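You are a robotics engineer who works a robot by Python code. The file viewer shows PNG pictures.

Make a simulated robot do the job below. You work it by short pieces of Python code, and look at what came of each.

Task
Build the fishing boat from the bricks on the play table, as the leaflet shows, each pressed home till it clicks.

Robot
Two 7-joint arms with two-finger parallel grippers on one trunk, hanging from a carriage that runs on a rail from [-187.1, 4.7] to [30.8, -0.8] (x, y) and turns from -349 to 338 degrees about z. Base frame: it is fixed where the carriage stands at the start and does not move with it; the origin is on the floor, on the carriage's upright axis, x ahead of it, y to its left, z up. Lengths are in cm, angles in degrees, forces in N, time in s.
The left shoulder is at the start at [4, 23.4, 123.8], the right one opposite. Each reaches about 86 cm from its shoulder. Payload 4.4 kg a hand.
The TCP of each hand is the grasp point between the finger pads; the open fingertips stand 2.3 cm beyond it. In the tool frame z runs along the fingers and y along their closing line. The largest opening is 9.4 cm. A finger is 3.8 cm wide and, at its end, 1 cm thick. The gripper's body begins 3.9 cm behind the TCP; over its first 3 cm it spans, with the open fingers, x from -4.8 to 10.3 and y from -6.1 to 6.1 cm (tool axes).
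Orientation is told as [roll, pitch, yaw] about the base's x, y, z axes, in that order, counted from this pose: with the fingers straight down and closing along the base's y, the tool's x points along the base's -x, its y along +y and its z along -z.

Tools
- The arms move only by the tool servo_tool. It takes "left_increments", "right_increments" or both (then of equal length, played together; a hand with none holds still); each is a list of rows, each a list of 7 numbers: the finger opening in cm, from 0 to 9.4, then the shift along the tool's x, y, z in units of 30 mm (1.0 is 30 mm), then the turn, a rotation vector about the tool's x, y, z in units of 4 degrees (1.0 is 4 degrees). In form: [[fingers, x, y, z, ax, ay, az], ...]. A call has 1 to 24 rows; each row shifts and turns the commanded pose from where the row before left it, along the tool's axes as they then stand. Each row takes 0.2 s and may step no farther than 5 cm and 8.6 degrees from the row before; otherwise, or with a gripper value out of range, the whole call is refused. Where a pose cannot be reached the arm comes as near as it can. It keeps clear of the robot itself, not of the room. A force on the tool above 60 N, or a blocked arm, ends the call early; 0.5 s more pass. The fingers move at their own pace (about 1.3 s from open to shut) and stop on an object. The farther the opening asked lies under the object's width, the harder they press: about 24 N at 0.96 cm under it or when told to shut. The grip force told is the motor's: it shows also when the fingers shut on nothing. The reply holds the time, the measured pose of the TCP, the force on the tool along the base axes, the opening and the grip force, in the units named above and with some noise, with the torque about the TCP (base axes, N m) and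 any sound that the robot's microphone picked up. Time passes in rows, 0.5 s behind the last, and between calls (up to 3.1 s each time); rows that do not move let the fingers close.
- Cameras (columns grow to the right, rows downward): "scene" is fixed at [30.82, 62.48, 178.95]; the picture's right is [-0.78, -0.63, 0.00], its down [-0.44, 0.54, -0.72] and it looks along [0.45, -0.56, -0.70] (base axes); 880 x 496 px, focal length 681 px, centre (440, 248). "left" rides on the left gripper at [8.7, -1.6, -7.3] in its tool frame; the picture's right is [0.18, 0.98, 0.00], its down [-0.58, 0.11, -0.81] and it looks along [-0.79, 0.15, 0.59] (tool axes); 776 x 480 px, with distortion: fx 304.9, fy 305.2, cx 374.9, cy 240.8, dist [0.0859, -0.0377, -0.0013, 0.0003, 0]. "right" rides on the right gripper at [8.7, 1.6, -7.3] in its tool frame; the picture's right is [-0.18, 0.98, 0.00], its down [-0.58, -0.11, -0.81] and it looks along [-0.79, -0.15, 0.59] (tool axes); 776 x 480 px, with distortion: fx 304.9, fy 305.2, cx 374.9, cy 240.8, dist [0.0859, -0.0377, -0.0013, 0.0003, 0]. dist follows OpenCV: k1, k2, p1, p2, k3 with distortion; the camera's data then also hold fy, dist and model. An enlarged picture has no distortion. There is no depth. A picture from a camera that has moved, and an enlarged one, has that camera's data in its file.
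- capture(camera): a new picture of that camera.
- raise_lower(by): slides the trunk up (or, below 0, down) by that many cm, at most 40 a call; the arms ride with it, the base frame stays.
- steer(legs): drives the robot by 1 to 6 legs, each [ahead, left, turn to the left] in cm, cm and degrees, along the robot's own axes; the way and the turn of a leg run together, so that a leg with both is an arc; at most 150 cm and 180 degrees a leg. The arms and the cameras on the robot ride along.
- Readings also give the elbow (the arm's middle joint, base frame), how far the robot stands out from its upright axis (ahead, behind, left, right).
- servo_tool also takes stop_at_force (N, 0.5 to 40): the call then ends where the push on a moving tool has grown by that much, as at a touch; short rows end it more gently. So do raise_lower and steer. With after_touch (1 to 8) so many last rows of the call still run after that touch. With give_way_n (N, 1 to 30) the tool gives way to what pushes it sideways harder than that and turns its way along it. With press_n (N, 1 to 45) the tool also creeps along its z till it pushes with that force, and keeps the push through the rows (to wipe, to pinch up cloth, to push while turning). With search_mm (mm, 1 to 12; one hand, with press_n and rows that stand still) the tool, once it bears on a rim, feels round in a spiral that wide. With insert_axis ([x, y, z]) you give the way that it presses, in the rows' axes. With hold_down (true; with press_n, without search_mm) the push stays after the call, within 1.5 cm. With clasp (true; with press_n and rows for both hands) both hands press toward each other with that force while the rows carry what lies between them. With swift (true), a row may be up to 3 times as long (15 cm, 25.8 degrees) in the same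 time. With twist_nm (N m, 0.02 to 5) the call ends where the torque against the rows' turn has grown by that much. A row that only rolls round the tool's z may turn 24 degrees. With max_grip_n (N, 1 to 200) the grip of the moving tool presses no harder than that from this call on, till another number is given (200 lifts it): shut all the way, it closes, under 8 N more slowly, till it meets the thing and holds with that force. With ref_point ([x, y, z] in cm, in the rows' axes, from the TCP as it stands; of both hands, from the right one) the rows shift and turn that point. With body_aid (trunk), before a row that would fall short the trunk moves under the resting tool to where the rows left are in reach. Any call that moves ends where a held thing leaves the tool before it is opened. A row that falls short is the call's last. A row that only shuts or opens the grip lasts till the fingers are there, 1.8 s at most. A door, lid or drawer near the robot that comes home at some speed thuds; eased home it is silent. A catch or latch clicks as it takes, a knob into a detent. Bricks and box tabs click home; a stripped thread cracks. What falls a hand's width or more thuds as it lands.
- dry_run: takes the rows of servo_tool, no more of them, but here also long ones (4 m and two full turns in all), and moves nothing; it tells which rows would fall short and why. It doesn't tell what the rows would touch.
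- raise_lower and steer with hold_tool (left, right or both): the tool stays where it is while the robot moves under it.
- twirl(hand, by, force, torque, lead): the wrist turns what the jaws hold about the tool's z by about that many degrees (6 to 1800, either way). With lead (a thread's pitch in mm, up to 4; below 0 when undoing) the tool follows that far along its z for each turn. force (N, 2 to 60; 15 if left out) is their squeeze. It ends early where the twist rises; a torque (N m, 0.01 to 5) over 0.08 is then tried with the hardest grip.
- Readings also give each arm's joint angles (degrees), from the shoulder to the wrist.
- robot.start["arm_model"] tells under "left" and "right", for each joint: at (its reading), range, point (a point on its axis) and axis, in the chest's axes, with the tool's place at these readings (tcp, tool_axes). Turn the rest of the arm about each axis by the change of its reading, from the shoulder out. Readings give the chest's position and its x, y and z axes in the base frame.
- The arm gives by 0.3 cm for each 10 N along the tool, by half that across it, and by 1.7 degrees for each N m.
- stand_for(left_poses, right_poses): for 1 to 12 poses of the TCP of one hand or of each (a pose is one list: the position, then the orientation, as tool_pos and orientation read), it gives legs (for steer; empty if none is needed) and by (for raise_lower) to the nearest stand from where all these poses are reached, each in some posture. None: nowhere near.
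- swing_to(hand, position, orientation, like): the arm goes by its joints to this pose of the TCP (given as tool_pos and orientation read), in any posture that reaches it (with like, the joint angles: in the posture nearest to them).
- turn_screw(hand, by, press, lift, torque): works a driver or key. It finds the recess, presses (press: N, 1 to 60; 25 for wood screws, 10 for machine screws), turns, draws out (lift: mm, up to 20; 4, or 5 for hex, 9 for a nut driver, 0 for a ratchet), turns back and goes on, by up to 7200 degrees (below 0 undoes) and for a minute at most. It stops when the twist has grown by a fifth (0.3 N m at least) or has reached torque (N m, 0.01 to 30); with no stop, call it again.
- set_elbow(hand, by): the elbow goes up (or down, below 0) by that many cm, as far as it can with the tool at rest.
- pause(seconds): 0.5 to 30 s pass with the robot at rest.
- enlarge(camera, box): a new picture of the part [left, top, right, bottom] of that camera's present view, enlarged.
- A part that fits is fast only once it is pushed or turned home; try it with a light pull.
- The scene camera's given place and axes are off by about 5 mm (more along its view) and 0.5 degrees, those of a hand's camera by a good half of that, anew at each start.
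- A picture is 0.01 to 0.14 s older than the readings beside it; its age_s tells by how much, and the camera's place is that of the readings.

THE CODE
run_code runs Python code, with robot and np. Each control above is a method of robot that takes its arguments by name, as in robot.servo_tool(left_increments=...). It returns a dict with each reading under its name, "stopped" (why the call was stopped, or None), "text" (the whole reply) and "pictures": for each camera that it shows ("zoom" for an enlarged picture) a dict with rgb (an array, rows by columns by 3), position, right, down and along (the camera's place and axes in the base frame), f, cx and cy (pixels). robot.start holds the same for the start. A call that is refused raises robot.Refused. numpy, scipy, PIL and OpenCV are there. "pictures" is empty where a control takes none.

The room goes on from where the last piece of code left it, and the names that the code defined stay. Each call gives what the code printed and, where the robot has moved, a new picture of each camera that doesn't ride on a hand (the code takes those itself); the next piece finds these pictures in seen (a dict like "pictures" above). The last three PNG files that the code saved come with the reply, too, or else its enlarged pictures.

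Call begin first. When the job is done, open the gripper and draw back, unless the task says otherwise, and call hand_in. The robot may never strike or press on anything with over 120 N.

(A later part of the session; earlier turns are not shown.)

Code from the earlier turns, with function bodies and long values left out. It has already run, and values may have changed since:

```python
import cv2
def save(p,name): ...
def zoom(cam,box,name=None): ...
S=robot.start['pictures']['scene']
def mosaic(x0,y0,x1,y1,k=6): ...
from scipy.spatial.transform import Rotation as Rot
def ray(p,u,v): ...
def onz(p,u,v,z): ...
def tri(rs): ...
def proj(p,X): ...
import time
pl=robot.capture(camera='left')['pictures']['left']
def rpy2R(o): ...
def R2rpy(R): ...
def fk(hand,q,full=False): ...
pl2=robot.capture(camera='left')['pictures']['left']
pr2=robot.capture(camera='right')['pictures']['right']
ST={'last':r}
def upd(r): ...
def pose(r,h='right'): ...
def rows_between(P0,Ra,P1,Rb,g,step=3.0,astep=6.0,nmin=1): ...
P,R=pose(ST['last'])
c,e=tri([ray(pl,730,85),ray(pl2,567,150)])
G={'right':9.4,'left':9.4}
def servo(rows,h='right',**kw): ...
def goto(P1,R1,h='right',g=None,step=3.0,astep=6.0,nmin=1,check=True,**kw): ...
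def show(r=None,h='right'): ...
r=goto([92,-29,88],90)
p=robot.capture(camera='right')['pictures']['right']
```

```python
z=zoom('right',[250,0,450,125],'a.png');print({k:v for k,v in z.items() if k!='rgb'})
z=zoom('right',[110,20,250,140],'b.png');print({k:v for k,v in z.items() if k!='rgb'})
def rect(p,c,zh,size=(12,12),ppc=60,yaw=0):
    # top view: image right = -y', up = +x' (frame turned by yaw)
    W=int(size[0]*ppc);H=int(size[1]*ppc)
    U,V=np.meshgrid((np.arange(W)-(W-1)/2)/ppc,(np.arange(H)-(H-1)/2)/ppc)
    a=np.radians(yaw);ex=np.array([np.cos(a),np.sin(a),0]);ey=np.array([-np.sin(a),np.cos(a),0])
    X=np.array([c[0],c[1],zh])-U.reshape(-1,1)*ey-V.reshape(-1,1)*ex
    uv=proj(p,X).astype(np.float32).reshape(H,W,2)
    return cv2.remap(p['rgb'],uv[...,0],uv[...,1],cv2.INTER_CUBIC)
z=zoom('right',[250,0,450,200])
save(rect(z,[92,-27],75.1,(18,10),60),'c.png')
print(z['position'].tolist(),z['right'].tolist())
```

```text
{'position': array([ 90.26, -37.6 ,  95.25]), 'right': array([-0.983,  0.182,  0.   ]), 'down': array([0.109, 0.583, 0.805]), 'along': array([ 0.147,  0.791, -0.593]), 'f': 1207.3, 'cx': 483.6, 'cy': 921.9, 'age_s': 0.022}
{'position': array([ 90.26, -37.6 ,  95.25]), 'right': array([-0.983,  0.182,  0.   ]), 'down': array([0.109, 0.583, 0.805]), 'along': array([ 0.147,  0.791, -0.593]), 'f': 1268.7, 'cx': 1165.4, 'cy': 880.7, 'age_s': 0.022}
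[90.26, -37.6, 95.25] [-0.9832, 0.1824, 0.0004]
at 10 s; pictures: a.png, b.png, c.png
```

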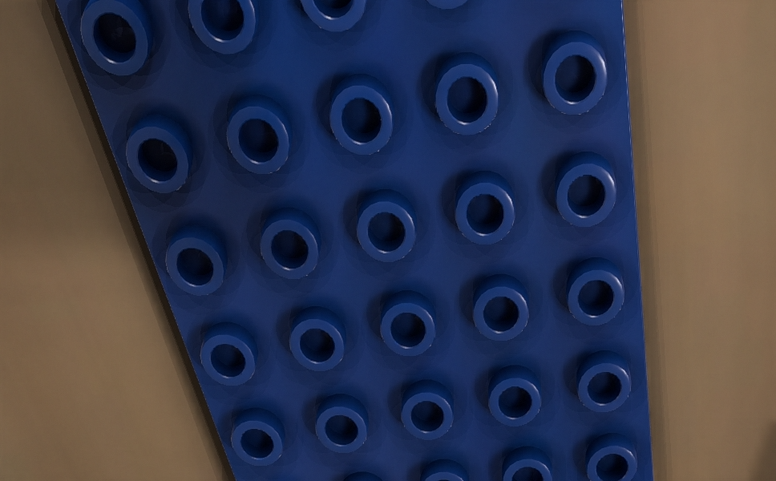

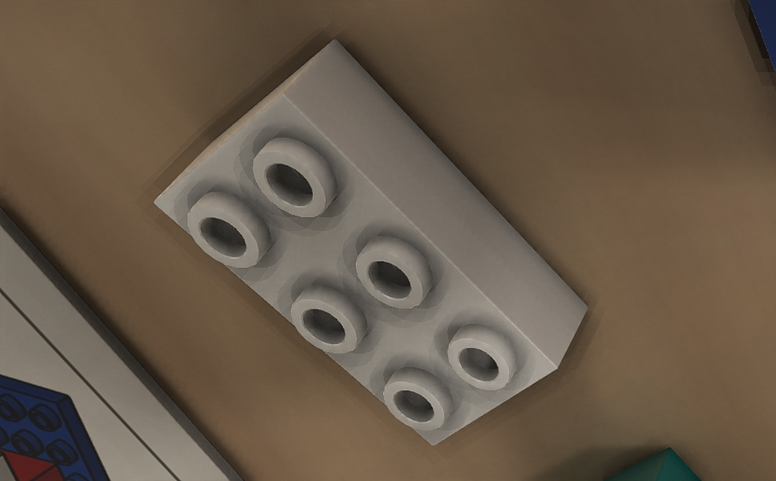

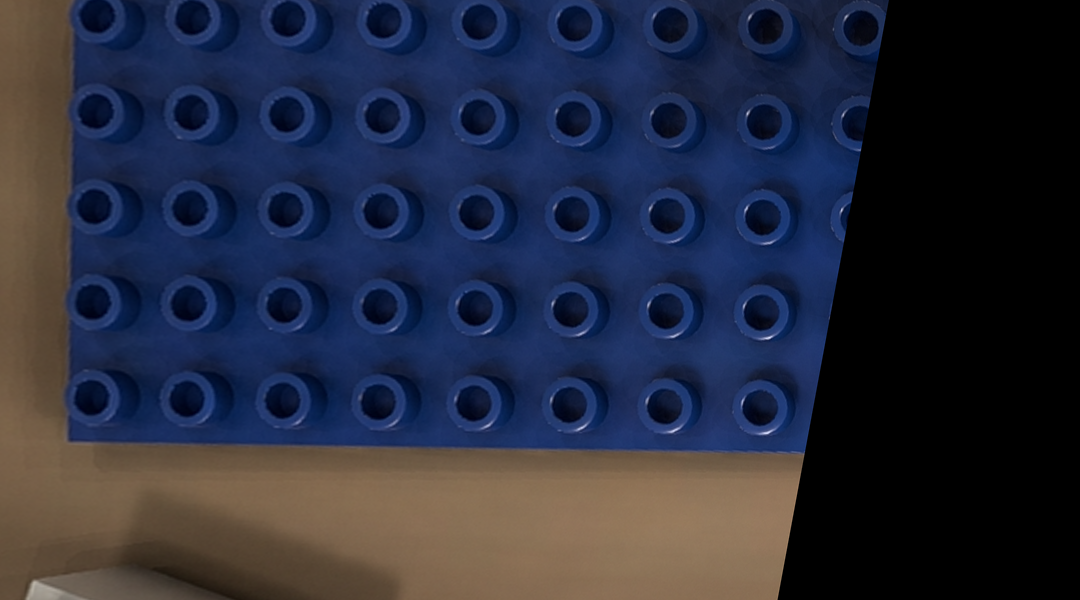

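```python
from scipy.optimize import least_squares
from scipy import ndimage as ndi
PITCH=1.6
def grid(nx,ny):
    return np.array([[(i-(nx-1)/2)*PITCH,(j-(ny-1)/2)*PITCH,0] for i in range(nx) for j in range(ny)])
def Rz(a): return Rot.from_euler('z',a,degrees=True).as_matrix()
RI,RO=0.29,0.47
def patch(p,X,R,half=1.0,ppc=60):
    n=int(half*ppc); a=np.arange(-n,n+1)/ppc
    U,V=np.meshgrid(a,a)
    Q=X+U.reshape(-1,1)*R[:,0]+V.reshape(-1,1)*R[:,1]
    uv=proj(p,Q).astype(np.float32).reshape(len(a),len(a),2)
    return cv2.remap(p['rgb'],uv[...,0],uv[...,1],cv2.INTER_CUBIC,borderMode=cv2.BORDER_REPLICATE),n
def inview(p,X,m=0.5):
    H,W=p['rgb'].shape[:2]
    uv=proj(p,X+np.array([[m,0,0],[-m,0,0],[0,m,0],[0,-m,0]]))
    return (X-p['position'])@p['along']>1 and uv.min()>0 and uv[:,0].max()<W and uv[:,1].max()<H
ANG=np.linspace(0,2*np.pi,48,endpoint=False);CA,SA=np.cos(ANG),np.sin(ANG)
def ring(p,X,R,search=0.4,ppc=60):
    im,n=patch(p,X,R,search+0.65,ppc)
    g=np.log(im.astype(np.float32).max(2)+8); g=cv2.GaussianBlur(g,(0,0),1.2)
    gx=cv2.Sobel(g,cv2.CV_32F,1,0)/8;gy=cv2.Sobel(g,cv2.CV_32F,0,1)/8
    mag=np.hypot(gx,gy);k=1/(mag+0.012);nx_,ny_=gx*k,gy*k
    s=int(search*ppc);sc=np.zeros((2*s+1,2*s+1),np.float32)
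    for c_,s_ in zip(CA,SA):
        for rr,ab in ((RI,0),(RO,1)):
            dx=int(round(rr*ppc*c_));dy=int(round(rr*ppc*s_))
            sl=(slice(n+dy-s,n+dy+s+1),slice(n+dx-s,n+dx+s+1))
            v=nx_[sl]*c_+ny_[sl]*s_
            sc+= 0.5*np.abs(v) if ab else v
    sc/=len(CA)*1.5
    iy,ix=np.unravel_index(sc.argmax(),sc.shape); c=np.array([ix-s+n,iy-s+n],float); q=sc.max()
    rs=np.arange(-3.5,3.51,0.25)
    for it in range(2):
        A=[];b=[];w=[]
        for rr,ab in ((RI,0),(RO,1)):
            rad=rr*ppc+rs
            xs=c[0]+np.outer(CA,rad);ys=c[1]+np.outer(SA,rad)
            v=ndi.map_coordinates(gx,[ys,xs],order=1)*CA[:,None]+ndi.map_coordinates(gy,[ys,xs],order=1)*SA[:,None]
            if ab: v=np.abs(v)
            j=v.argmax(1);vm=v.max(1);ok=(j>0)&(j<len(rs)-1)&(vm>0.004)
            for i in np.where(ok)[0]:
                A.append([CA[i],SA[i],1-ab,ab]);b.append(rs[j[i]]);w.append(min(vm[i],0.04)/0.04*(0.5 if ab else 1))
        if len(b)<20: return None
        A=np.array(A);b=np.array(b);w0=np.array(w);w=w0.copy()
        for _ in range(6):
            x=np.linalg.solve(A.T@(A*w[:,None])+np.diag([1e-3,1e-3,.5,.5]),A.T@(b*w)); e=b-A@x; w=w0/(1+(e/0.6)**2)
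        c=c+x[:2]
    Xn=X+(c[0]-n)/ppc*R[:,0]+(c[1]-n)/ppc*R[:,1]
    return Xn,float(q),(RI+x[2]/ppc,RO+x[3]/ppc)
def detect(ps,pts,R,t,search=0.4,qmin=0.42,verbose=False):
    # returns list of (index, normalised camera ray xy, quality)
    if isinstance(ps,dict): ps=[ps]
    out=[]
    for i,l in enumerate(pts):
        X=R@l+t;best=None
        for p in ps:
            if not inview(p,X): continue
            d=ring(p,X,R,search)
            if d and (best is None or d[1]>best[0][1]): best=(d,p)
        if best is None: continue
        d,p=best
        if verbose: print(i,np.round(d[0]-X,3),round(d[1],2),np.round(d[2],3))
        if d[1]>qmin:
            c=Rcam(p).T@(d[0]-p['position']); out.append((i,c[:2]/c[2],d[1]))
    return out
def Rcam(p):
    M=np.stack([p['right'],p['down'],p['along']],1);u,_,vt=np.linalg.svd(M);return u@vt
BASE=grid(5,12)
bR,bt=Rz(-1),np.array([92.0,-29,75.1])
z=zoom('right',[250,0,450,200])
t0=time.time();d=detect(z,BASE,bR,bt,0.7,verbose=True);print(time.time()-t0)
```

```text
5 [0.697 0.649 0.   ] 0.35 [0.295 0.47 ]
6 [0.706 0.499 0.   ] 0.3 [0.297 0.472]
7 [0.71  0.563 0.   ] 0.32 [0.291 0.453]
8 [0.71  0.502 0.   ] 0.31 [0.284 0.465]
9 [0.706 0.422 0.   ] 0.29 [0.284 0.472]
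10 [0.468 0.006 0.   ] 0.3 [0.275 0.467]
11 [0.464 0.332 0.   ] 0.32 [0.284 0.474]
17 [-0.157  0.69   0.   ] 0.91 [0.289 0.459]
18 [-0.161  0.682  0.   ] 0.9 [0.288 0.46 ]
19 [-0.164  0.672  0.   ] 0.91 [0.289 0.461]
20 [-0.171  0.664  0.   ] 0.9 [0.288 0.461]
21 [-0.172  0.657  0.   ] 0.9 [0.289 0.463]
22 [-0.175  0.652  0.   ] 0.9 [0.288 0.463]
23 [-0.18   0.644  0.   ] 0.88 [0.284 0.465]
29 [-0.17   0.695  0.   ] 0.91 [0.289 0.46 ]
30 [-0.172  0.685  0.   ] 0.91 [0.288 0.46 ]
31 [-0.176  0.675  0.   ] 0.91 [0.288 0.461]
32 [-0.179  0.668  0.   ] 0.9 [0.289 0.46 ]
33 [-0.182  0.659  0.   ] 0.9 [0.287 0.46 ]
34 [-0.185  0.654  0.   ] 0.9 [0.288 0.463]
35 [-0.188  0.65   0.   ] 0.89 [0.288 0.465]
40 [-0.181  0.712  0.   ] 0.91 [0.289 0.459]
41 [-0.181  0.702  0.   ] 0.91 [0.289 0.461]
42 [-0.185  0.69   0.   ] 0.91 [0.288 0.461]
43 [-0.187  0.681  0.   ] 0.91 [0.287 0.46 ]
44 [-0.189  0.672  0.   ] 0.9 [0.29 0.46]
45 [-0.192  0.667  0.   ] 0.9 [0.288 0.463]
46 [-0.194  0.659  0.   ] 0.9 [0.286 0.462]
47 [-0.198  0.653  0.   ] 0.89 [0.282 0.463]
52 [-0.191  0.715  0.   ] 0.9 [0.288 0.46 ]
53 [-0.193  0.704  0.   ] 0.89 [0.29  0.462]
54 [-0.195  0.694  0.   ] 0.9 [0.29  0.459]
55 [-0.198  0.684  0.   ] 0.9 [0.29  0.459]
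56 [-0.199  0.678  0.   ] 0.9 [0.287 0.46 ]
57 [-0.204  0.67   0.   ] 0.9 [0.289 0.463]
58 [-0.203  0.663  0.   ] 0.9 [0.285 0.461]
59 [-0.209  0.658  0.   ] 0.88 [0.286 0.462]
0.7883105278015137
at 10 s; pictures: 048_zoom.png
```

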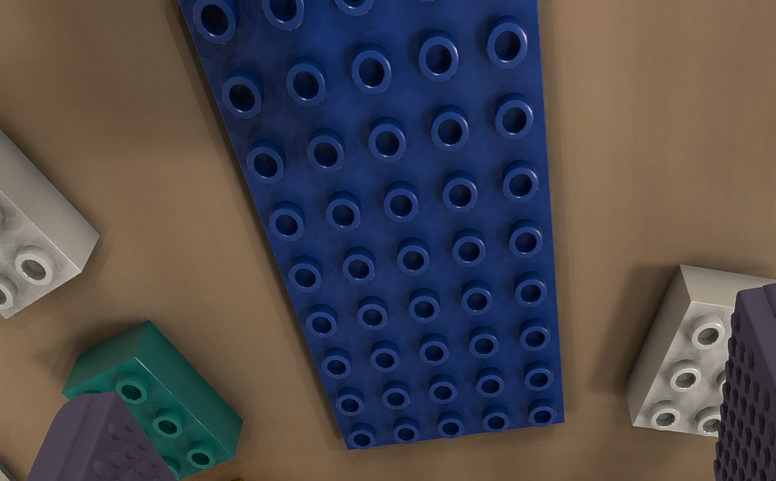

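```python
RO=0.461;RI=0.288
def rawcam(h='right'): return robot.capture(camera=h)['pictures'][h]
def zoom_on(X,h='right',raw=None,m=14):
    raw=raw or rawcam(h)
    uv=proj(raw,X);H,W=raw['rgb'].shape[:2]
    l,t=np.maximum(uv.min(0)-m,0);r_,b=np.minimum(uv.max(0)+m,[W,H])
    if r_-l<10 or b-t<10: return None
    return zoom(h,[int(l),int(t),int(r_),int(b)])
def pnp(det,pts,R,t,p):
    Rc=Rcam(p);idx=[d[0] for d in det];xy=np.array([d[1] for d in det])
    R_=Rc.T@R;t_=Rc.T@(t-p['position'])
    def f(x):
        c=pts[idx]@(Rot.from_rotvec(x[:3]).as_matrix()@R_).T+t_+x[3:]
        return ((c[:,:2]/c[:,2:]-xy)*c[:,2:]).ravel()
    s=least_squares(f,np.zeros(6),loss='soft_l1',f_scale=0.01)
    Ro=Rot.from_rotvec(s.x[:3]).as_matrix()@R_;to=t_+s.x[3:]
    return Ro,to,np.sqrt(np.mean(s.fun**2))
bR,bt=Rz(-0.7),np.array([93.42,-28.33,75.1])
CAL=[]
def calview():
    r=upd(robot.pause(seconds=0.5));raw=rawcam()
    X=BASE@bR.T+bt
    ps=[zoom_on(X[X[:,1]<bt[1]+0.1],raw=raw),zoom_on(X[X[:,1]>bt[1]],raw=raw)];ps=[p for p in ps if p]
    det=detect(ps,BASE,bR,bt,0.6,0.7)
    if len(det)<8: print('few',len(det));return
    Ro,to,e=pnp(det,BASE,bR,bt,raw);Rc=Rcam(raw)
    P,R=pose(r)
    CAL.append(dict(r=r,P=P,R=R,Rc=Rc,pc=np.array(raw['position']),Ro=Ro,to=to,det=det))
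    print(len(det),round(e,4),'base',Rc@to+raw['position'],Rot.from_matrix(Rc@Ro).as_euler('xyz',degrees=True),'cam in tool',R.T@(raw['position']-P),'P',P,r['right_orientation'])
calview()
for P1,o in [([93,-29,82],[0,0,90]),([93,-22,82],[0,0,90]),([93,-24,90],[0,0,90]),([93,-27,83],[0,0,45]),([94,-28,84],[0,0,0]),([93,-30,83],[0,0,-45]),([93,-30,82],[0,0,-90]),([95,-28,84],[0,0,0]),([93,-26,84],[0,0,125]),([93,-28,84],[-15,0,90]),([93,-28,84],[0,15,90]),([93,-28,84],[0,-20,90]),([93,-29,82],[0,0,90])]:
    try:
        goto(P1,rpy2R(o));print('cmd',P1,o);calview()
    except RuntimeError as e: print(P1,o,e)
save(rawcam(),'a.png')
```

```text
43 0.0009 base [ 93.435 -28.259  74.952] [ 0.168 -0.054 -0.874] cam in tool [ 8.43   1.588 -7.363] P [ 91.82 -29.18  87.87] [0.1, 0.1, 90.1]
cmd [93, -29, 82] [0, 0, 90]
46 0.001 base [ 93.462 -28.359  74.951] [ 0.298 -0.018 -0.919] cam in tool [ 8.52   1.538 -7.342] P [ 93.05 -28.87  81.8 ] [0.1, 0.1, 90.1]
cmd [93, -22, 82] [0, 0, 90]
24 0.003 base [ 93.487 -28.505  75.033] [ 0.237  0.09  -0.804] cam in tool [ 8.66   1.549 -7.511] P [ 93.16 -21.95  82.3 ] [-0.2, -0.1, 89.9]
cmd [93, -24, 90] [0, 0, 90]
23 0.0006 base [ 93.523 -28.53   74.855] [ 0.126  0.024 -0.883] cam in tool [ 8.673  1.534 -7.311] P [ 92.93 -24.15  90.04] [-0.2, -0.1, 89.8]
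cmd [93, -27, 83] [0, 0, 45]
48 0.001 base [ 93.406 -28.757  74.869] [ 0.2   -0.223 -0.76 ] cam in tool [ 8.76   1.74  -7.336] P [ 93.04 -27.1   82.82] [0.1, 0.2, 45.2]
cmd [94, -28, 84] [0, 0, 0]
52 0.0011 base [ 93.293 -28.743  74.976] [ 0.011 -0.23  -0.876] cam in tool [ 8.762  1.76  -7.429] P [ 94.2  -27.74  84.1 ] [0.0, 0.2, -0.2]
cmd [93, -30, 83] [0, 0, -45]
43 0.001 base [ 92.998 -28.868  74.942] [-0.16  -0.111 -0.855] cam in tool [ 8.762  1.656 -7.387] P [ 92.75 -30.03  82.9 ] [0.1, 0.0, -44.8]
cmd [93, -30, 82] [0, 0, -90]
22 0.0015 base [ 92.753 -28.716  74.943] [-0.19   0.119 -0.864] cam in tool [ 8.783  1.603 -7.182] P [ 93.1  -30.15  82.33] [0.1, 0.1, -90.0]
cmd [95, -28, 84] [0, 0, 0]
47 0.0009 base [ 93.237 -28.75   74.901] [ 0.005 -0.147 -0.899] cam in tool [ 8.745  1.777 -7.264] P [ 95.08 -27.88  83.77] [-0.1, -0.2, 0.0]
cmd [93, -26, 84] [0, 0, 125]
38 0.0015 base [ 93.319 -28.391  74.953] [ 0.064  0.108 -0.914] cam in tool [ 8.697  1.622 -7.328] P [ 92.97 -26.12  84.03] [-0.1, 0.1, 124.7]
cmd [93, -28, 84] [-15, 0, 90]
40 0.001 base [ 93.475 -28.375  75.05 ] [ 0.116 -0.051 -0.855] cam in tool [ 8.611  1.535 -7.444] P [ 92.87 -27.79  83.84] [-14.8, -0.1, 90.3]
cmd [93, -28, 84] [0, 15, 90]
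46 0.0011 base [ 93.427 -28.394  74.953] [ 0.175  0.063 -0.845] cam in tool [ 8.63   1.623 -7.499] P [ 93.15 -27.99  83.96] [-0.2, 14.9, 89.9]
cmd [93, -28, 84] [0, -20, 90]
36 0.0008 base [ 93.463 -28.44   74.918] [ 0.164 -0.108 -0.866] cam in tool [ 8.632  1.728 -7.413] P [ 93.12 -28.15  83.9 ] [0.5, -19.5, 89.8]
cmd [93, -29, 82] [0, 0, 90]
46 0.0009 base [ 93.485 -28.458  74.882] [ 0.257 -0.007 -0.912] cam in tool [ 8.754  1.536 -7.366] P [ 92.94 -28.96  82.12] [-0.3, -0.7, 89.9]
at 42 s; pictures: scene, a.png
```

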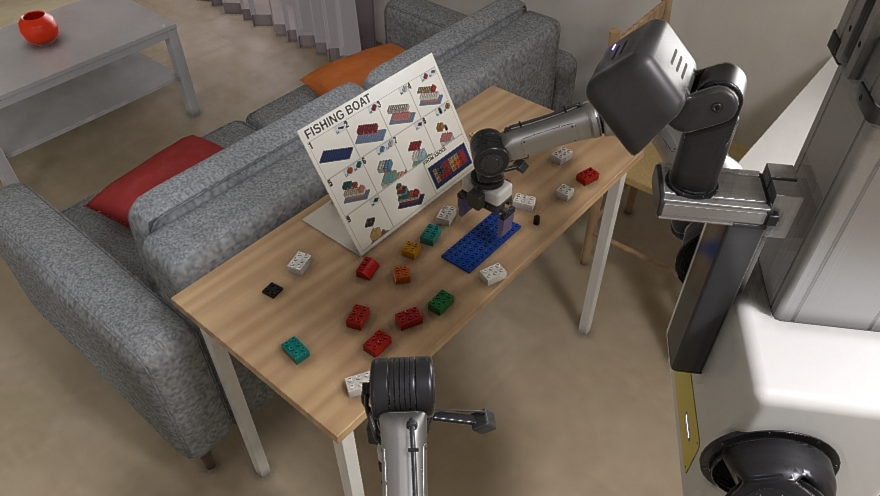

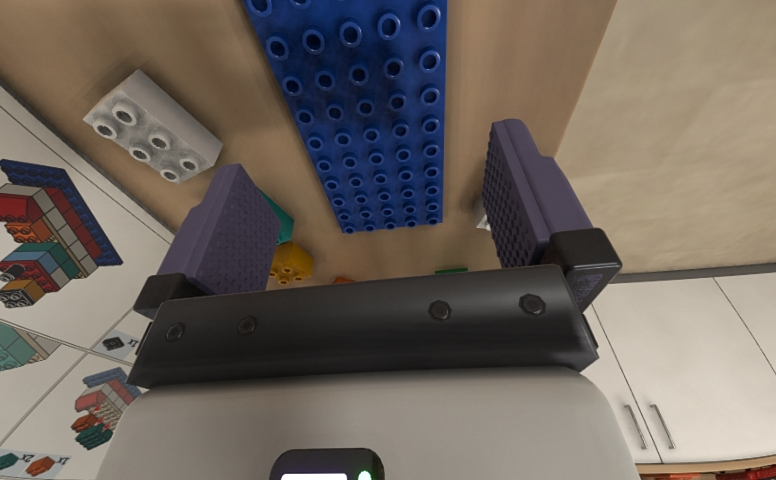

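```python
def orth(M):
    u,_,vt=np.linalg.svd(M);return u@vt
MN_R=orth(np.mean([c['R'].T@c['Rc'] for c in CAL],0)); MN_t=np.array([8.7,1.6,-7.3])
print(MN_R, np.mean([c['R'].T@(c['pc']-c['P']) for c in CAL],0))
for c in CAL: print(np.degrees(Rot.from_matrix(c['R'].T@c['Rc']@MN_R.T).as_rotvec()),end=' ')
def toolfromcam(Rc,pc):
    R=Rc@MN_R.T; return pc-R@MN_t,R
def res(x,mode):
    XR=Rot.from_rotvec(x[:3]).as_matrix()@MN_R;Xt=MN_t+x[3:6]
    BR=Rot.from_rotvec(x[6:9]).as_matrix()@bR;Bt=bt+x[9:12]
    out=[]
    for c in CAL:
        Rc=BR@c['Ro'].T;pc=Bt-Rc@c['to'];R=Rc@XR.T;P=pc-R@Xt
        for k,(Pm,Rm) in enumerate([(c['P'],c['R']),toolfromcam(c['Rc'],c['pc'])]):
            if k in mode: out+=list((P-Pm)/0.08)+list(np.degrees(Rot.from_matrix(R@Rm.T).as_rotvec())/0.08)
    return np.array(out)
for mode in ([0],[1],[0,1]):
    s=least_squares(res,np.zeros(12),args=(mode,))
    print('\n',mode,'mount rot',np.degrees(s.x[:3]),'t',s.x[3:6],'base rot',np.degrees(s.x[6:9]),bt+s.x[9:],'rms',np.sqrt((s.fun.reshape(-1,6)**2).mean(0))*0.08)
    print('sd',np.sqrt(np.diag(np.linalg.inv(s.jac.T@s.jac)))[[3,4,5,9,10,11]])
print(s.fun.reshape(-1,12)*0.08)
```

```text
[[-0.184 -0.581 -0.792]
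 [ 0.983 -0.109 -0.148]
 [-0.001 -0.806  0.592]] [ 8.673  1.628 -7.37 ]
[ 0.086  0.017 -0.002] [ 0.058 -0.067  0.047] [-0.05   0.049  0.035] [-0.063  0.105 -0.025] [ 0.024 -0.136 -0.068] [-0.08  -0.15  -0.062] [ 0.004  0.026 -0.001] [ 0.159 -0.014  0.006] [-0.022  0.023  0.099] [-0.092 -0.003  0.05 ] [ 0.053  0.073 -0.043] [-0.123  0.027 -0.011] [ 0.096 -0.023 -0.009] [-0.05   0.072 -0.016] 
 [0] mount rot [-0.022  0.187 -0.037] t [ 0.09   0.306 -0.038] base rot [ 0.013  0.009 -0.126] [ 93.145 -28.64   74.877] rms [0.046 0.048 0.072 0.053 0.048 0.048]
sd [0.027 0.034 0.163 0.027 0.027 0.163]

 [1] mount rot [-0.022  0.2    0.307] t [ 0.047  0.343 -0.013] base rot [ 0.003  0.014 -0.474] [ 93.143 -28.54   74.921] rms [0.034 0.082 0.051 0.054 0.048 0.043]
sd [0.027 0.034 0.163 0.027 0.027 0.163]

 [0, 1] mount rot [-0.022  0.194  0.135] t [ 0.068  0.324 -0.026] base rot [ 0.008  0.012 -0.3  ] [ 93.144 -28.59   74.899] rms [0.042 0.081 0.072 0.054 0.053 0.046]
sd [0.019 0.024 0.115 0.019 0.019 0.115]
[[ 0.052  0.074  0.017  0.018 -0.039  0.011  0.029 -0.194 -0.045  0.035  0.047  0.009]
 [ 0.068  0.089  0.008 -0.028 -0.045  0.006 -0.008 -0.098 -0.046 -0.095  0.013  0.053]
 [ 0.026  0.074  0.047 -0.086 -0.047 -0.095 -0.024  0.041 -0.155 -0.037 -0.098 -0.06 ]
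 [-0.012  0.083  0.033 -0.031  0.03   0.043 -0.066  0.068  0.04   0.075 -0.033  0.018]
 [-0.069  0.123  0.088  0.014 -0.027 -0.038  0.064  0.047  0.03  -0.066  0.085 -0.106]
 [-0.052  0.023  0.074  0.058 -0.102  0.072 -0.012 -0.157 -0.076 -0.022  0.048  0.01 ]
 [ 0.005  0.054  0.042  0.034  0.019 -0.01   0.012 -0.031 -0.042  0.018 -0.002 -0.011]
 [ 0.048  0.084 -0.154 -0.011  0.071 -0.008  0.066  0.003 -0.043  0.003 -0.088 -0.002]
 [-0.02   0.014 -0.043  0.005 -0.011 -0.066  0.03  -0.151 -0.002 -0.018 -0.034  0.034]
 [-0.013  0.052 -0.026  0.065  0.074 -0.001  0.01   0.065 -0.051  0.114 -0.003  0.048]
 [ 0.004 -0.017  0.078 -0.035 -0.01   0.058 -0.024 -0.098 -0.069  0.046  0.044  0.035]
 [-0.023  0.04   0.092 -0.001  0.086 -0.04   0.018 -0.074 -0.075  0.026 -0.035 -0.019]
 [-0.108 -0.008  0.153  0.063 -0.038 -0.04   0.008 -0.035  0.016  0.04   0.056 -0.016]
 [ 0.023 -0.066  0.08  -0.127  0.049  0.063 -0.032 -0.003  0.027 -0.055 -0.001  0.047]]
at 42 s; pictures: none, as the robot has not moved
```

```python
x=s.x
XR=Rot.from_rotvec(x[:3]).as_matrix()@MN_R;Xt=MN_t+x[3:6]
BR=Rz(Rot.from_matrix(Rot.from_rotvec(x[6:9]).as_matrix()@bR).as_euler('xyz',degrees=True)[2]);Bt=bt+x[9:12]
def setcam(p,P,R):
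    q=dict(p);Rc=R@XR;q['position']=P+R@Xt;q['right'],q['down'],q['along']=Rc[:,0],Rc[:,1],Rc[:,2];return q
CMD={'right':pose(ST['last']),'left':pose(ST['last'],'left')}
def apply_rows(h,rows):
    P,R=CMD[h]
    for w in rows:
        P=P+R@(np.array(w[1:4])*3);R=R@Rot.from_rotvec(np.radians(np.array(w[4:7])*4)).as_matrix()
    CMD[h]=(P,R)
def servo(rows,h='right',**kw):
    r=upd(robot.servo_tool(**{h+'_increments':rows},**kw))
    G[h]=rows[-1][0]
    if r['stopped']: print('STOPPED:',r['stopped'])
    if r['stopped'] or 'press_n' in kw or 'give_way_n' in kw: CMD[h]=pose(r,h)
    else:
        apply_rows(h,rows)
        e=np.linalg.norm(CMD[h][0]-pose(r,h)[0])
        if e>0.45: print('cmd/reading differ',CMD[h][0],pose(r,h)[0])
    return r
def goto(P1,R1=None,h='right',g=None,step=3.0,astep=6.0,nmin=1,check=True,**kw):
    if g is None: g=G[h]
    P0,Ra=CMD[h]
    if R1 is None: R1=Ra
    if np.ndim(R1)==0: R1=rpy2R([0,0,R1])
    rows=rows_between(P0,Ra,np.array(P1,float),R1,g,step,astep,nmin)
    for i in range(0,len(rows),24):
        if check:
            t=robot.dry_run(**{h+'_increments':rows[i:i+24]})['text']
            if 'every row is in reach' not in t: raise RuntimeError(t)
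        r=servo(rows[i:i+24],h,**kw)
        if r['stopped']: break
    return r
def cam(): return setcam(rawcam(),*CMD['right'])
def czoom(X,raw=None,m=14):
    raw=raw or cam(); z=zoom_on(X,raw=raw,m=m)
    if z is None: return None
    for k in ('position','right','down','along'): z[k]=raw[k]
    return z
def locate_on_base():
    raw=cam();X=BASE@BR.T+Bt
    ps=[czoom(X[X[:,1]<Bt[1]+0.1],raw),czoom(X[X[:,1]>Bt[1]],raw)];ps=[p for p in ps if p]
    det=detect(ps,BASE,BR,Bt,0.4,0.7);Ro,to,e=pnp(det,BASE,BR,Bt,raw)
    Rc=BR@Ro.T;pc=Bt-Rc@to;R=Rc@XR.T;return pc-R@Xt,R
CMD['right']=locate_on_base();print(CMD['right'][0],R2rpy(CMD['right'][1]))
for P1,o in [([93,-29,82],90),([93.03,-29,82],90),([93.03,-29.05,82],90),([93,-29,79],90),([93,-34,79],90),([93,-26,79],90),([96,-29,82],90),([90,-29,82],90),([93,-29,90],90),([93,-29,82],90),([93,-29,82],60),([93,-29,82],90)]:
    r=goto(P1,o);P,R=locate_on_base();print(P1,o,'err',P-P1,R2rpy(R),'read',np.array(r['right_tool_pos'])-P1,r['chest position'])
```

```text
[ 92.959 -29.025  82.198] [-0.277 -0.569 89.959]
[93, -29, 82] 90 err [-0.086  0.019 -0.029] [-0.186  0.184 89.949] read [-0.1   0.02 -0.03] [30.55, -0.82, 113.42]
[93.03, -29, 82] 90 err [-0.069  0.067 -0.052] [-0.169  0.162 89.962] read [-0.15  0.06 -0.04] [30.55, -0.82, 113.42]
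[93.03, -29.05, 82] 90 err [-0.109  0.074 -0.032] [-0.211  0.146 89.966] read [-0.18  0.05 -0.03] [30.56, -0.82, 113.42]
[93, -29, 79] 90 err [-0.439  0.513 -0.06 ] [-0.163  0.122 89.83 ] read [ 0.03 -0.03 -0.04] [30.55, -0.81, 113.42]
Traceback (most recent call last):
  File "code16", line 49, in <module>
    r=goto(P1,o);P,R=locate_on_base();print(P1,o,'err',P-P1,R2rpy(R),'read',np.array(r['right_tool_pos'])-P1,r['chest position'])
                     ~~~~~~~~~~~~~~^^
  File "code16", line 45, in locate_on_base
    det=detect(ps,BASE,BR,Bt,0.4,0.7);Ro,to,e=pnp(det,BASE,BR,Bt,raw)
                                              ~~~^^^^^^^^^^^^^^^^^^^^
  File "code14", line 16, in pnp
    s=least_squares(f,np.zeros(6),loss='soft_l1',f_scale=0.01)
  File "code14", line 15, in f
    return ((c[:,:2]/c[:,2:]-xy)*c[:,2:]).ravel()
             ~~~~~~~~~~~~~~~^~~
ValueError: operands could not be broadcast together with shapes (0,2) (0,)
at 45 s; pictures: scene, 154_zoom.png, 158_zoom.png, 159_zoom.png
```

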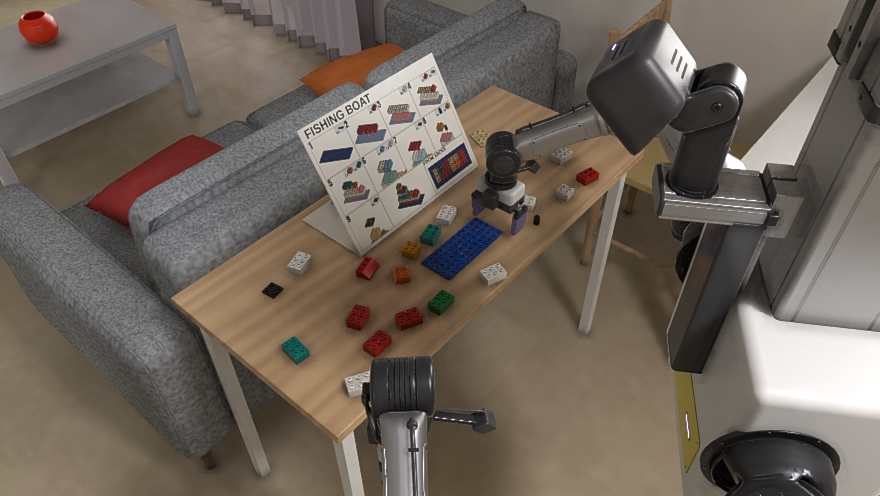

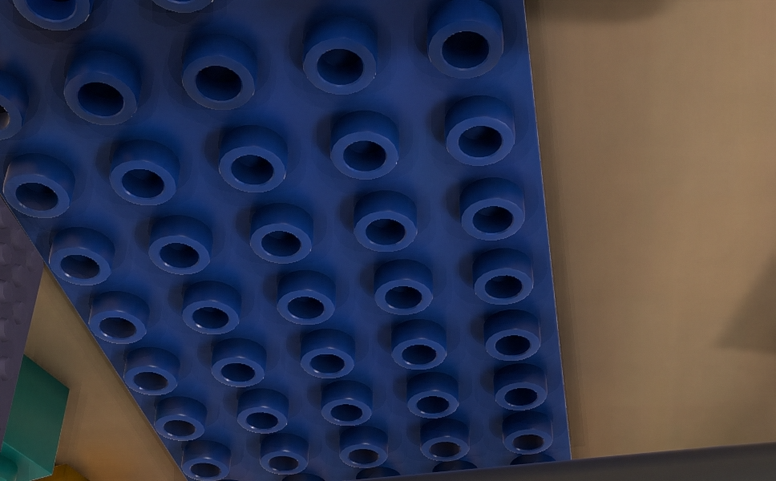

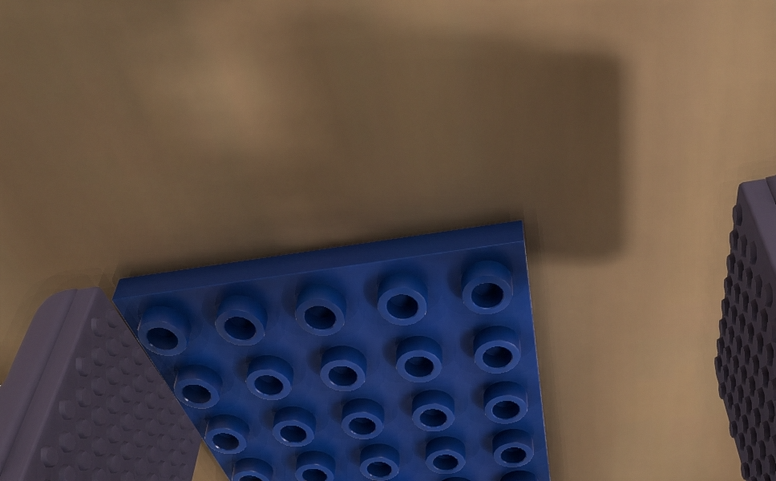

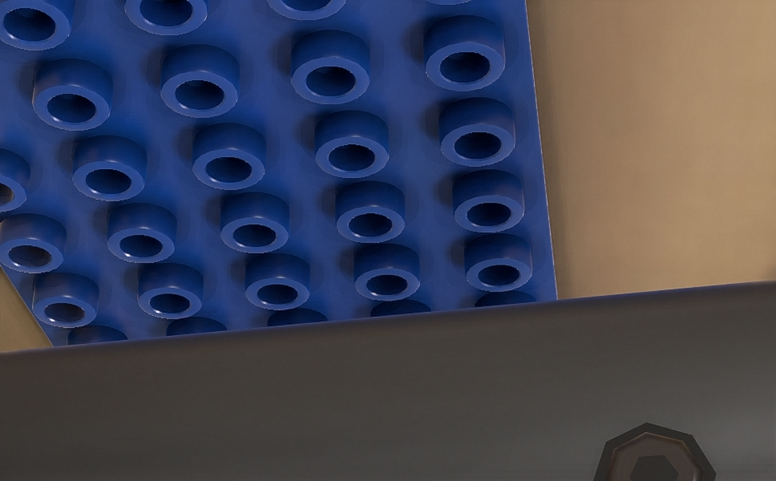

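```python
print(ST['last']['text'])
r=goto([93,-29,88],90)
s1=robot.capture(camera='scene')['pictures']['scene']
a=S['rgb'][100:420,230:650];b=s1['rgb'][100:420,230:650]
save(cv2.resize(((a.astype(int)+b)//2).astype(np.uint8),None,fx=2.5,fy=2.5,interpolation=cv2.INTER_CUBIC),'a.png')
save(rawcam(),'b.png')
zz=zoom('scene',[380,185,560,320],'c.png')
```

```text
time: 45.5
left_tool_pos: [63.52, 29.82, 95.0]
left_orientation: [0.0, 0.0, 30.0]
left_ft_force: [1.6, -0.8, 0.2]
left_torque: [-0.02, 0.01, 0.01]
left_gripper_width: 9.39
left_gripper_force: 0.1
left_joint angles: [60.5, 27.7, -58.3, 117.2, 72.8, -115.6, 78.2]
left_elbow: [41.44, 49.94, 98.17]
right_tool_pos: [92.75, -33.99, 79.02]
right_orientation: [-0.2, 0.0, 89.9]
right_ft_force: [0.7, 0.1, 0.0]
right_torque: [0.01, 0.02, 0.01]
right_gripper_width: 9.4
right_gripper_force: 0.1
right_joint angles: [27.4, 85.8, -53.6, 93.4, 84.1, -64.1, -52.5]
right_elbow: [67.61, -49.29, 109.32]
right joints allow a turn about the tool's z of: [220.0, -120.0]
trunk travel left (down, up): [-27.5, 49.5]
robot x, y, heading: [30.33, -0.67, 29.8]
stands out: [48.6, 9.4, 46.2, 69.4]
chest position: [30.56, -0.8, 113.42]
chest axes: [[0.8665, 0.4993, 0.0001], [-0.4993, 0.8665, 0.0001], [0.0, -0.0002, 1.0]]
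at 47 s; pictures: scene, a.png, b.png, c.png
```

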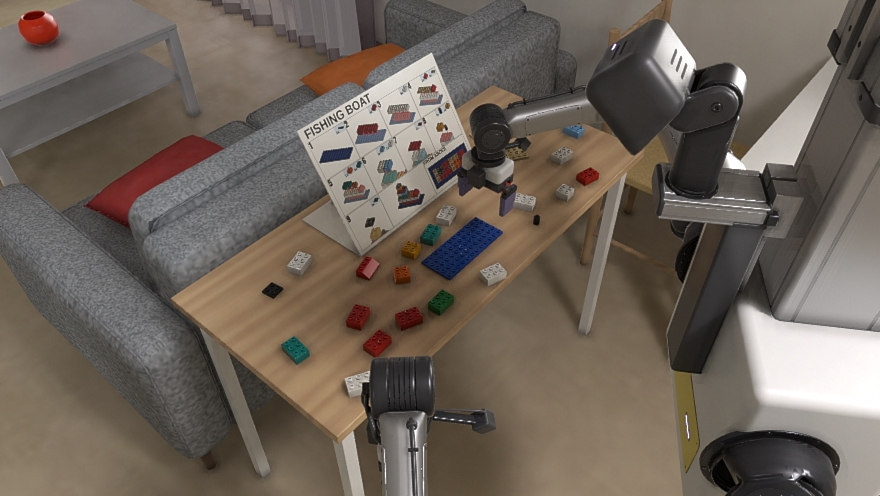

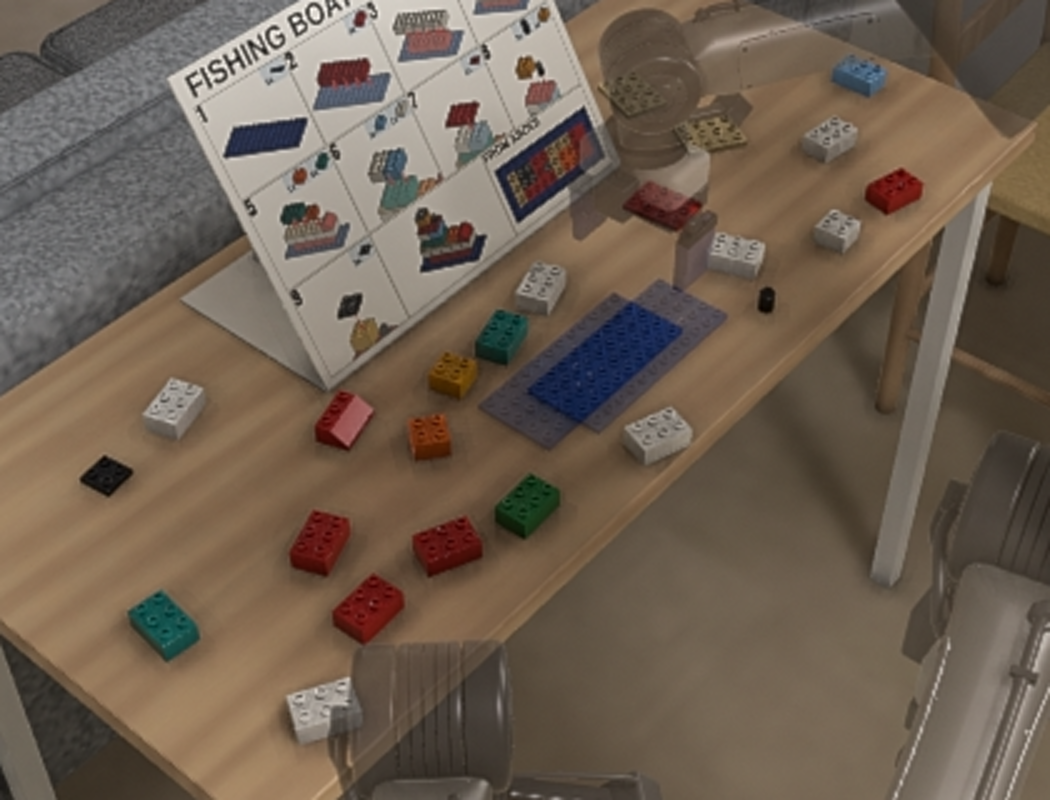

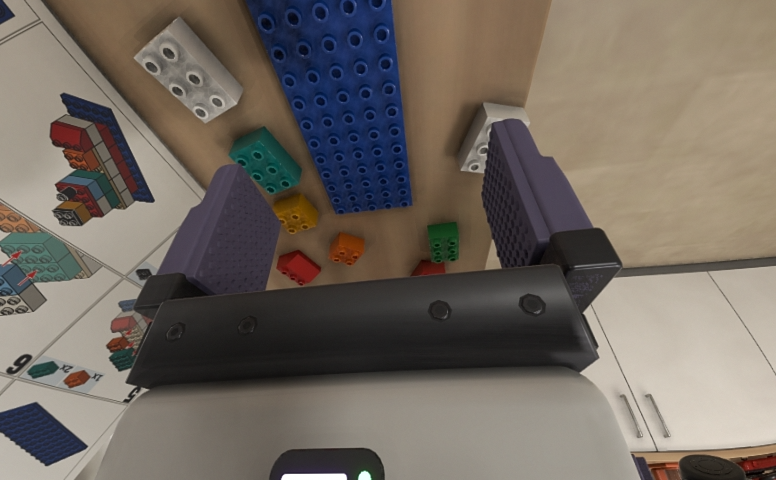

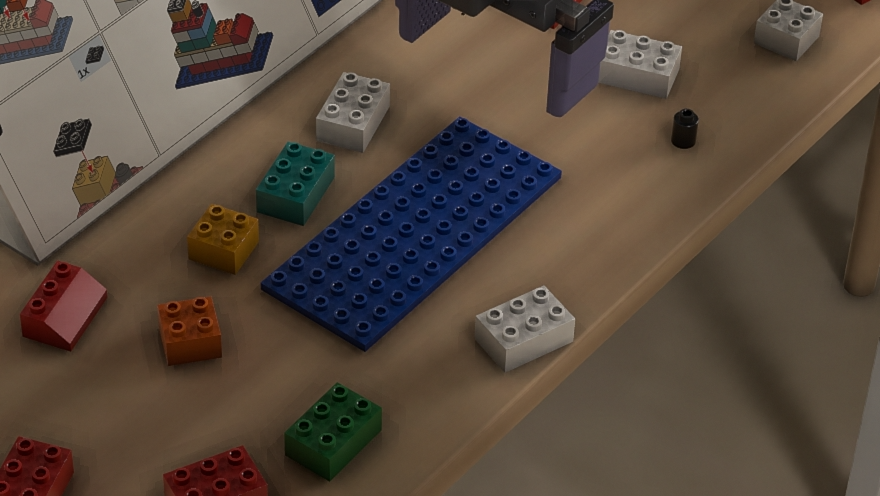

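```python
def planeimg(p,c,zh,half,ppc):
    xs=c[0]+np.arange(-int(half[0]*ppc),int(half[0]*ppc)+1)/ppc;ys=c[1]+np.arange(-int(half[1]*ppc),int(half[1]*ppc)+1)/ppc
    U,V=np.meshgrid(xs,ys);X=np.stack([U.ravel(),V.ravel(),np.full(U.size,zh)],1)
    uv=proj(p,X).astype(np.float32).reshape(len(ys),len(xs),2)
    return cv2.remap(p['rgb'],uv[...,0],uv[...,1],cv2.INTER_CUBIC,borderMode=cv2.BORDER_REPLICATE),xs,ys
def ringmap(p,c,zh,half,ppc=30):
    im,xs,ys=planeimg(p,c,zh,half,ppc)
    g=np.log(im.astype(np.float32).max(2)+8); g=cv2.GaussianBlur(g,(0,0),1.0)
    gx=cv2.Sobel(g,cv2.CV_32F,1,0)/8;gy=cv2.Sobel(g,cv2.CV_32F,0,1)/8
    k=1/(np.hypot(gx,gy)+0.015);nx_,ny_=gx*k,gy*k
    sc=np.zeros_like(g)
    for c_,s_ in zip(CA[::2],SA[::2]):
        v=nx_*c_+ny_*s_
        for rr,ab in ((RI,0),(RO,1)):
            w=np.roll(v,(-int(round(rr*ppc*s_)),-int(round(rr*ppc*c_))),(0,1))
            sc+=0.5*np.abs(w) if ab else w
    return sc/(len(CA)/2*1.5),xs,ys
def findgrid(ps,pts,c,zh,yaws,rng=2.0,ppc=30,tol=2):
    if isinstance(ps,dict): ps=[ps]
    rad=np.linalg.norm(pts,axis=1).max();half=(rad+rng+0.7,)*2
    sc=np.max([ringmap(p,c,zh,half,ppc)[0] for p in ps],0); sc=np.clip(sc-0.3,0,1)
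    sc=cv2.GaussianBlur(cv2.dilate(sc,np.ones((2*tol+1,2*tol+1))),(0,0),1.0)
    n=int(half[0]*ppc);s=int(rng*ppc);best=(-1,)
    for a in yaws:
        o=np.round(pts@Rz(a).T*ppc).astype(int);acc=np.zeros((2*s+1,2*s+1),np.float32)
        for dx,dy,_ in o: acc+=sc[n+dy-s:n+dy+s+1,n+dx-s:n+dx+s+1]
        iy,ix=np.unravel_index(acc.argmax(),acc.shape)
        if acc.max()>best[0]: best=(acc.max(),np.array([c[0]+(ix-s)/ppc,c[1]+(iy-s)/ppc,zh]),a)
    return best[1],best[2],best[0]/len(pts)
def fit4(det,pts,R,t,p,freez=True):
    # x,y,(z),yaw with the object's tilt kept
    Rc=Rcam(p);idx=[d[0] for d in det];xy=np.array([d[1] for d in det])
    def mk(x): return R@Rz(x[0]),t+R@np.array([x[1],x[2],x[3] if freez else 0])
    def f(x):
        R_,t_=mk(x);c=(pts[idx]@R_.T+t_-p['position'])@Rc
        return np.r_[((c[:,:2]/c[:,2:]-xy)*c[:,2:]).ravel(),x[3]*1e-4,x[0]*1e-5]
    s=least_squares(f,np.zeros(4),loss='soft_l1',f_scale=0.01)
    return (*mk(s.x),np.sqrt(np.mean(s.fun**2)))
def yawof(R): return np.degrees(np.arctan2(R[1,0],R[0,0]))
r=goto([94,-30,90],90)
raw=cam();c0=np.array([95.2,-24.3,74.9]);X=BASE*1.25+c0
ps=[czoom(X[X[:,1]<c0[1]+0.1],raw),czoom(X[X[:,1]>c0[1]],raw)]
t,a,q=findgrid(ps,BASE,c0,74.9,np.arange(-5,5,0.5),4);print(t,a,q)
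det=detect(ps,BASE,Rz(a),t,0.3,0.7);R_,t_,e=fit4(det,BASE,Rz(a),t,raw);print(len(det),t_,yawof(R_),e)
BR,Bt=R_,np.array([t_[0],t_[1],74.9])
# side view of the base's end face and of a brick
def vert(p,o,ex,w,z0,z1,ppc=100):
    U,V=np.meshgrid(np.arange(-w*ppc,w*ppc+1)/ppc,z1-np.arange(0,(z1-z0)*ppc+1)/ppc)
    X=np.array([o[0],o[1],0])+U.reshape(-1,1)*ex+V.reshape(-1,1)*np.array([0,0,1])
    uv=proj(p,X).astype(np.float32).reshape(*U.shape,2)
    return cv2.remap(p['rgb'],uv[...,0],uv[...,1],cv2.INTER_CUBIC)
save(raw,'a.png')
```

```text
[ 95.467 -24.733  74.9  ] -1.0 0.53533417
53 [ 95.519 -24.528  74.574] -0.8949999534238472 0.0037612754136355495
at 47 s; pictures: scene, a.png
```

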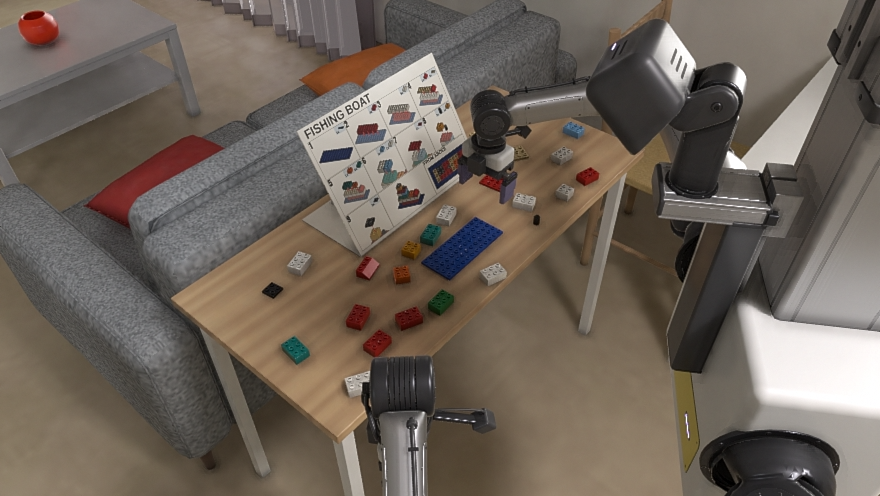

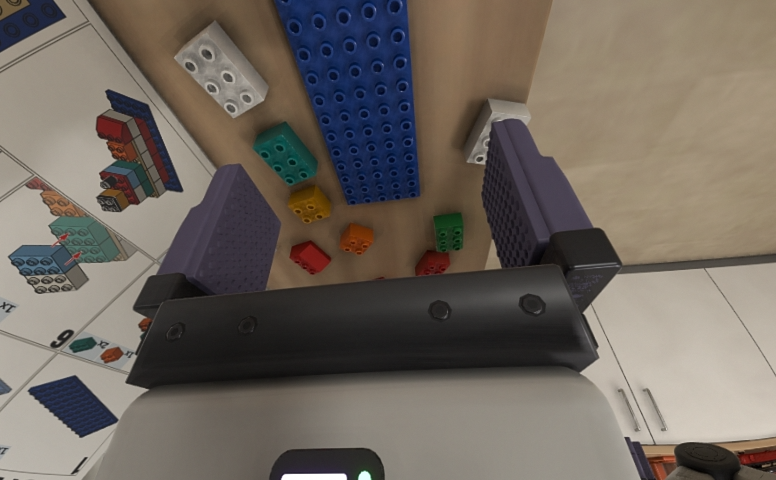

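```python
def locate_on_base():
    raw=cam();X=BASE@BR.T+Bt
    ps=[czoom(X[X[:,1]<Bt[1]+0.1],raw),czoom(X[X[:,1]>Bt[1]],raw)];ps=[p for p in ps if p]
    det=detect(ps,BASE,BR,Bt,0.6,0.7);Ro,to,e=pnp(det,BASE,BR,Bt,raw)
    Rc=BR@Ro.T;pc=Bt-Rc@to;R=Rc@XR.T;return pc-R@Xt,R
show();print(locate_on_base()[0]);show(upd(robot.pause(seconds=1)));print(locate_on_base()[0])
for P1,o in [([95,-26,82],90),([95.03,-26,82],90),([95.03,-26.05,82],90),([95,-26,81],90),([95,-30,82],90),([95,-24,82],90),([98,-26,82],90),([92,-26,82],90),([95,-26,88],90),([95,-26,82],90),([95,-26,82],60),([95,-26,82],90)]:
    r=goto(P1,o);P,R=locate_on_base();print(P1,o,'err',P-P1,R2rpy(R),'read',np.array(r['right_tool_pos'])-P1,r['time'])
    r=upd(robot.pause(seconds=0.5));P,R=locate_on_base();print('      later',P-P1,R2rpy(R),'read',np.array(r['right_tool_pos'])-P1)
save(rawcam(),'a.png')
```

```text
t 47.5 pos [93.64, -29.88, 90.23] ori [-0.2, 0.0, 89.9] F [-0.6, 0.0, 0.6] T [-0.01, -0.01, 0.0] w 9.4 0.1 q [36.1, 87.3, -45.2, 100.8, 85.9, -81.4, -47.2] chest [30.58, -0.83, 113.42]
[ 93.947 -29.983  90.353]
t 48.5 pos [93.63, -29.85, 90.2] ori [-0.2, 0.0, 89.9] F [0.0, 0.1, -0.4] T [0.02, -0.01, 0.03] w 9.4 0.0 q [36.1, 87.2, -45.2, 100.7, 85.9, -81.5, -47.1] chest [30.56, -0.82, 113.42]
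[ 93.92  -29.933  90.311]
[95, -26, 82] 90 err [ 0.038 -0.046  0.172] [-0.181  0.209 89.918] read [-0.25  0.01  0.16] 49.6
      later [ 0.045 -0.03   0.182] [-0.204  0.152 89.94 ] read [-0.24  0.03  0.17]
[95.03, -26, 82] 90 err [ 0.005 -0.024  0.067] [-0.176  0.155 89.944] read [-0.21  0.26  0.02] 50.8
      later [ 0.005 -0.021  0.065] [-0.182  0.149 89.946] read [-0.21  0.26  0.01]
[95.03, -26.05, 82] 90 err [ 0.064 -0.043  0.058] [-0.183  0.144 89.945] read [-0.27  0.22 -0.12] 51.7
      later [ 0.069 -0.05   0.064] [-0.189  0.147 89.939] read [-0.27  0.21 -0.12]
[95, -26, 81] 90 err [-0.034 -0.056  0.023] [-0.185  0.097 89.939] read [-0.25  0.07 -0.09] 52.9
      later [-0.021 -0.104  0.05 ] [-0.186  0.147 89.943] read [-0.25  0.04 -0.07]
[95, -30, 82] 90 err [ 0.134 -0.161  0.21 ] [-0.215  0.15  89.953] read [-0.16  0.03  0.24] 54.2
      later [ 0.121 -0.09   0.182] [-0.188  0.158 89.953] read [-0.17  0.06  0.22]
[95, -24, 82] 90 err [ 0.211 -0.111  0.147] [-0.234  0.215 89.906] read [-0.09  0.09  0.03] 55.5
      later [ 0.219 -0.081  0.13 ] [-0.187  0.169 89.944] read [-0.14 -0.05  0.07]
[98, -26, 82] 90 err [ 0.159 -0.083  0.016] [-0.057  0.073 89.986] read [-0.05  0.13  0.03] 56.7
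      later [ 0.137 -0.121  0.029] [-0.213  0.151 89.948] read [-0.07  0.1   0.04]
[92, -26, 82] 90 err [ 0.129 -0.004 -0.026] [-0.354  0.185 89.957] read [-0.07  0.22 -0.1 ] 58.1
      later [ 0.175 -0.01  -0.023] [-0.169  0.143 89.942] read [-0.04  0.22 -0.09]
[95, -26, 88] 90 err [ 0.277 -0.179 -0.078] [-0.157  0.116 89.927] read [-0.1  -0.04 -0.13] 59.7
      later [ 0.266 -0.161 -0.113] [-0.168  0.125 89.95 ] read [-0.1  -0.02 -0.16]
[95, -26, 82] 90 err [ 0.071 -0.119  0.082] [-0.145  0.149 89.946] read [-0.18 -0.03  0.08] 61.1
      later [ 0.076 -0.11   0.128] [-0.194  0.143 89.941] read [-0.18 -0.02  0.13]
[95, -26, 82] 60 err [ 0.201 -0.026 -0.056] [-0.095  0.255 59.849] read [-0.04  0.2  -0.11] 62.9
      later [ 0.201 -0.027 -0.064] [-0.069  0.274 59.895] read [-0.05  0.2  -0.11]
[95, -26, 82] 90 err [ 0.066 -0.026 -0.08 ] [-0.061  0.202 90.003] read [-0.17  0.11 -0.09] 64.7
      later [ 0.109  0.003 -0.064] [-0.073  0.201 89.873] read [-0.14  0.14 -0.07]
at 65 s; pictures: scene, a.png
```

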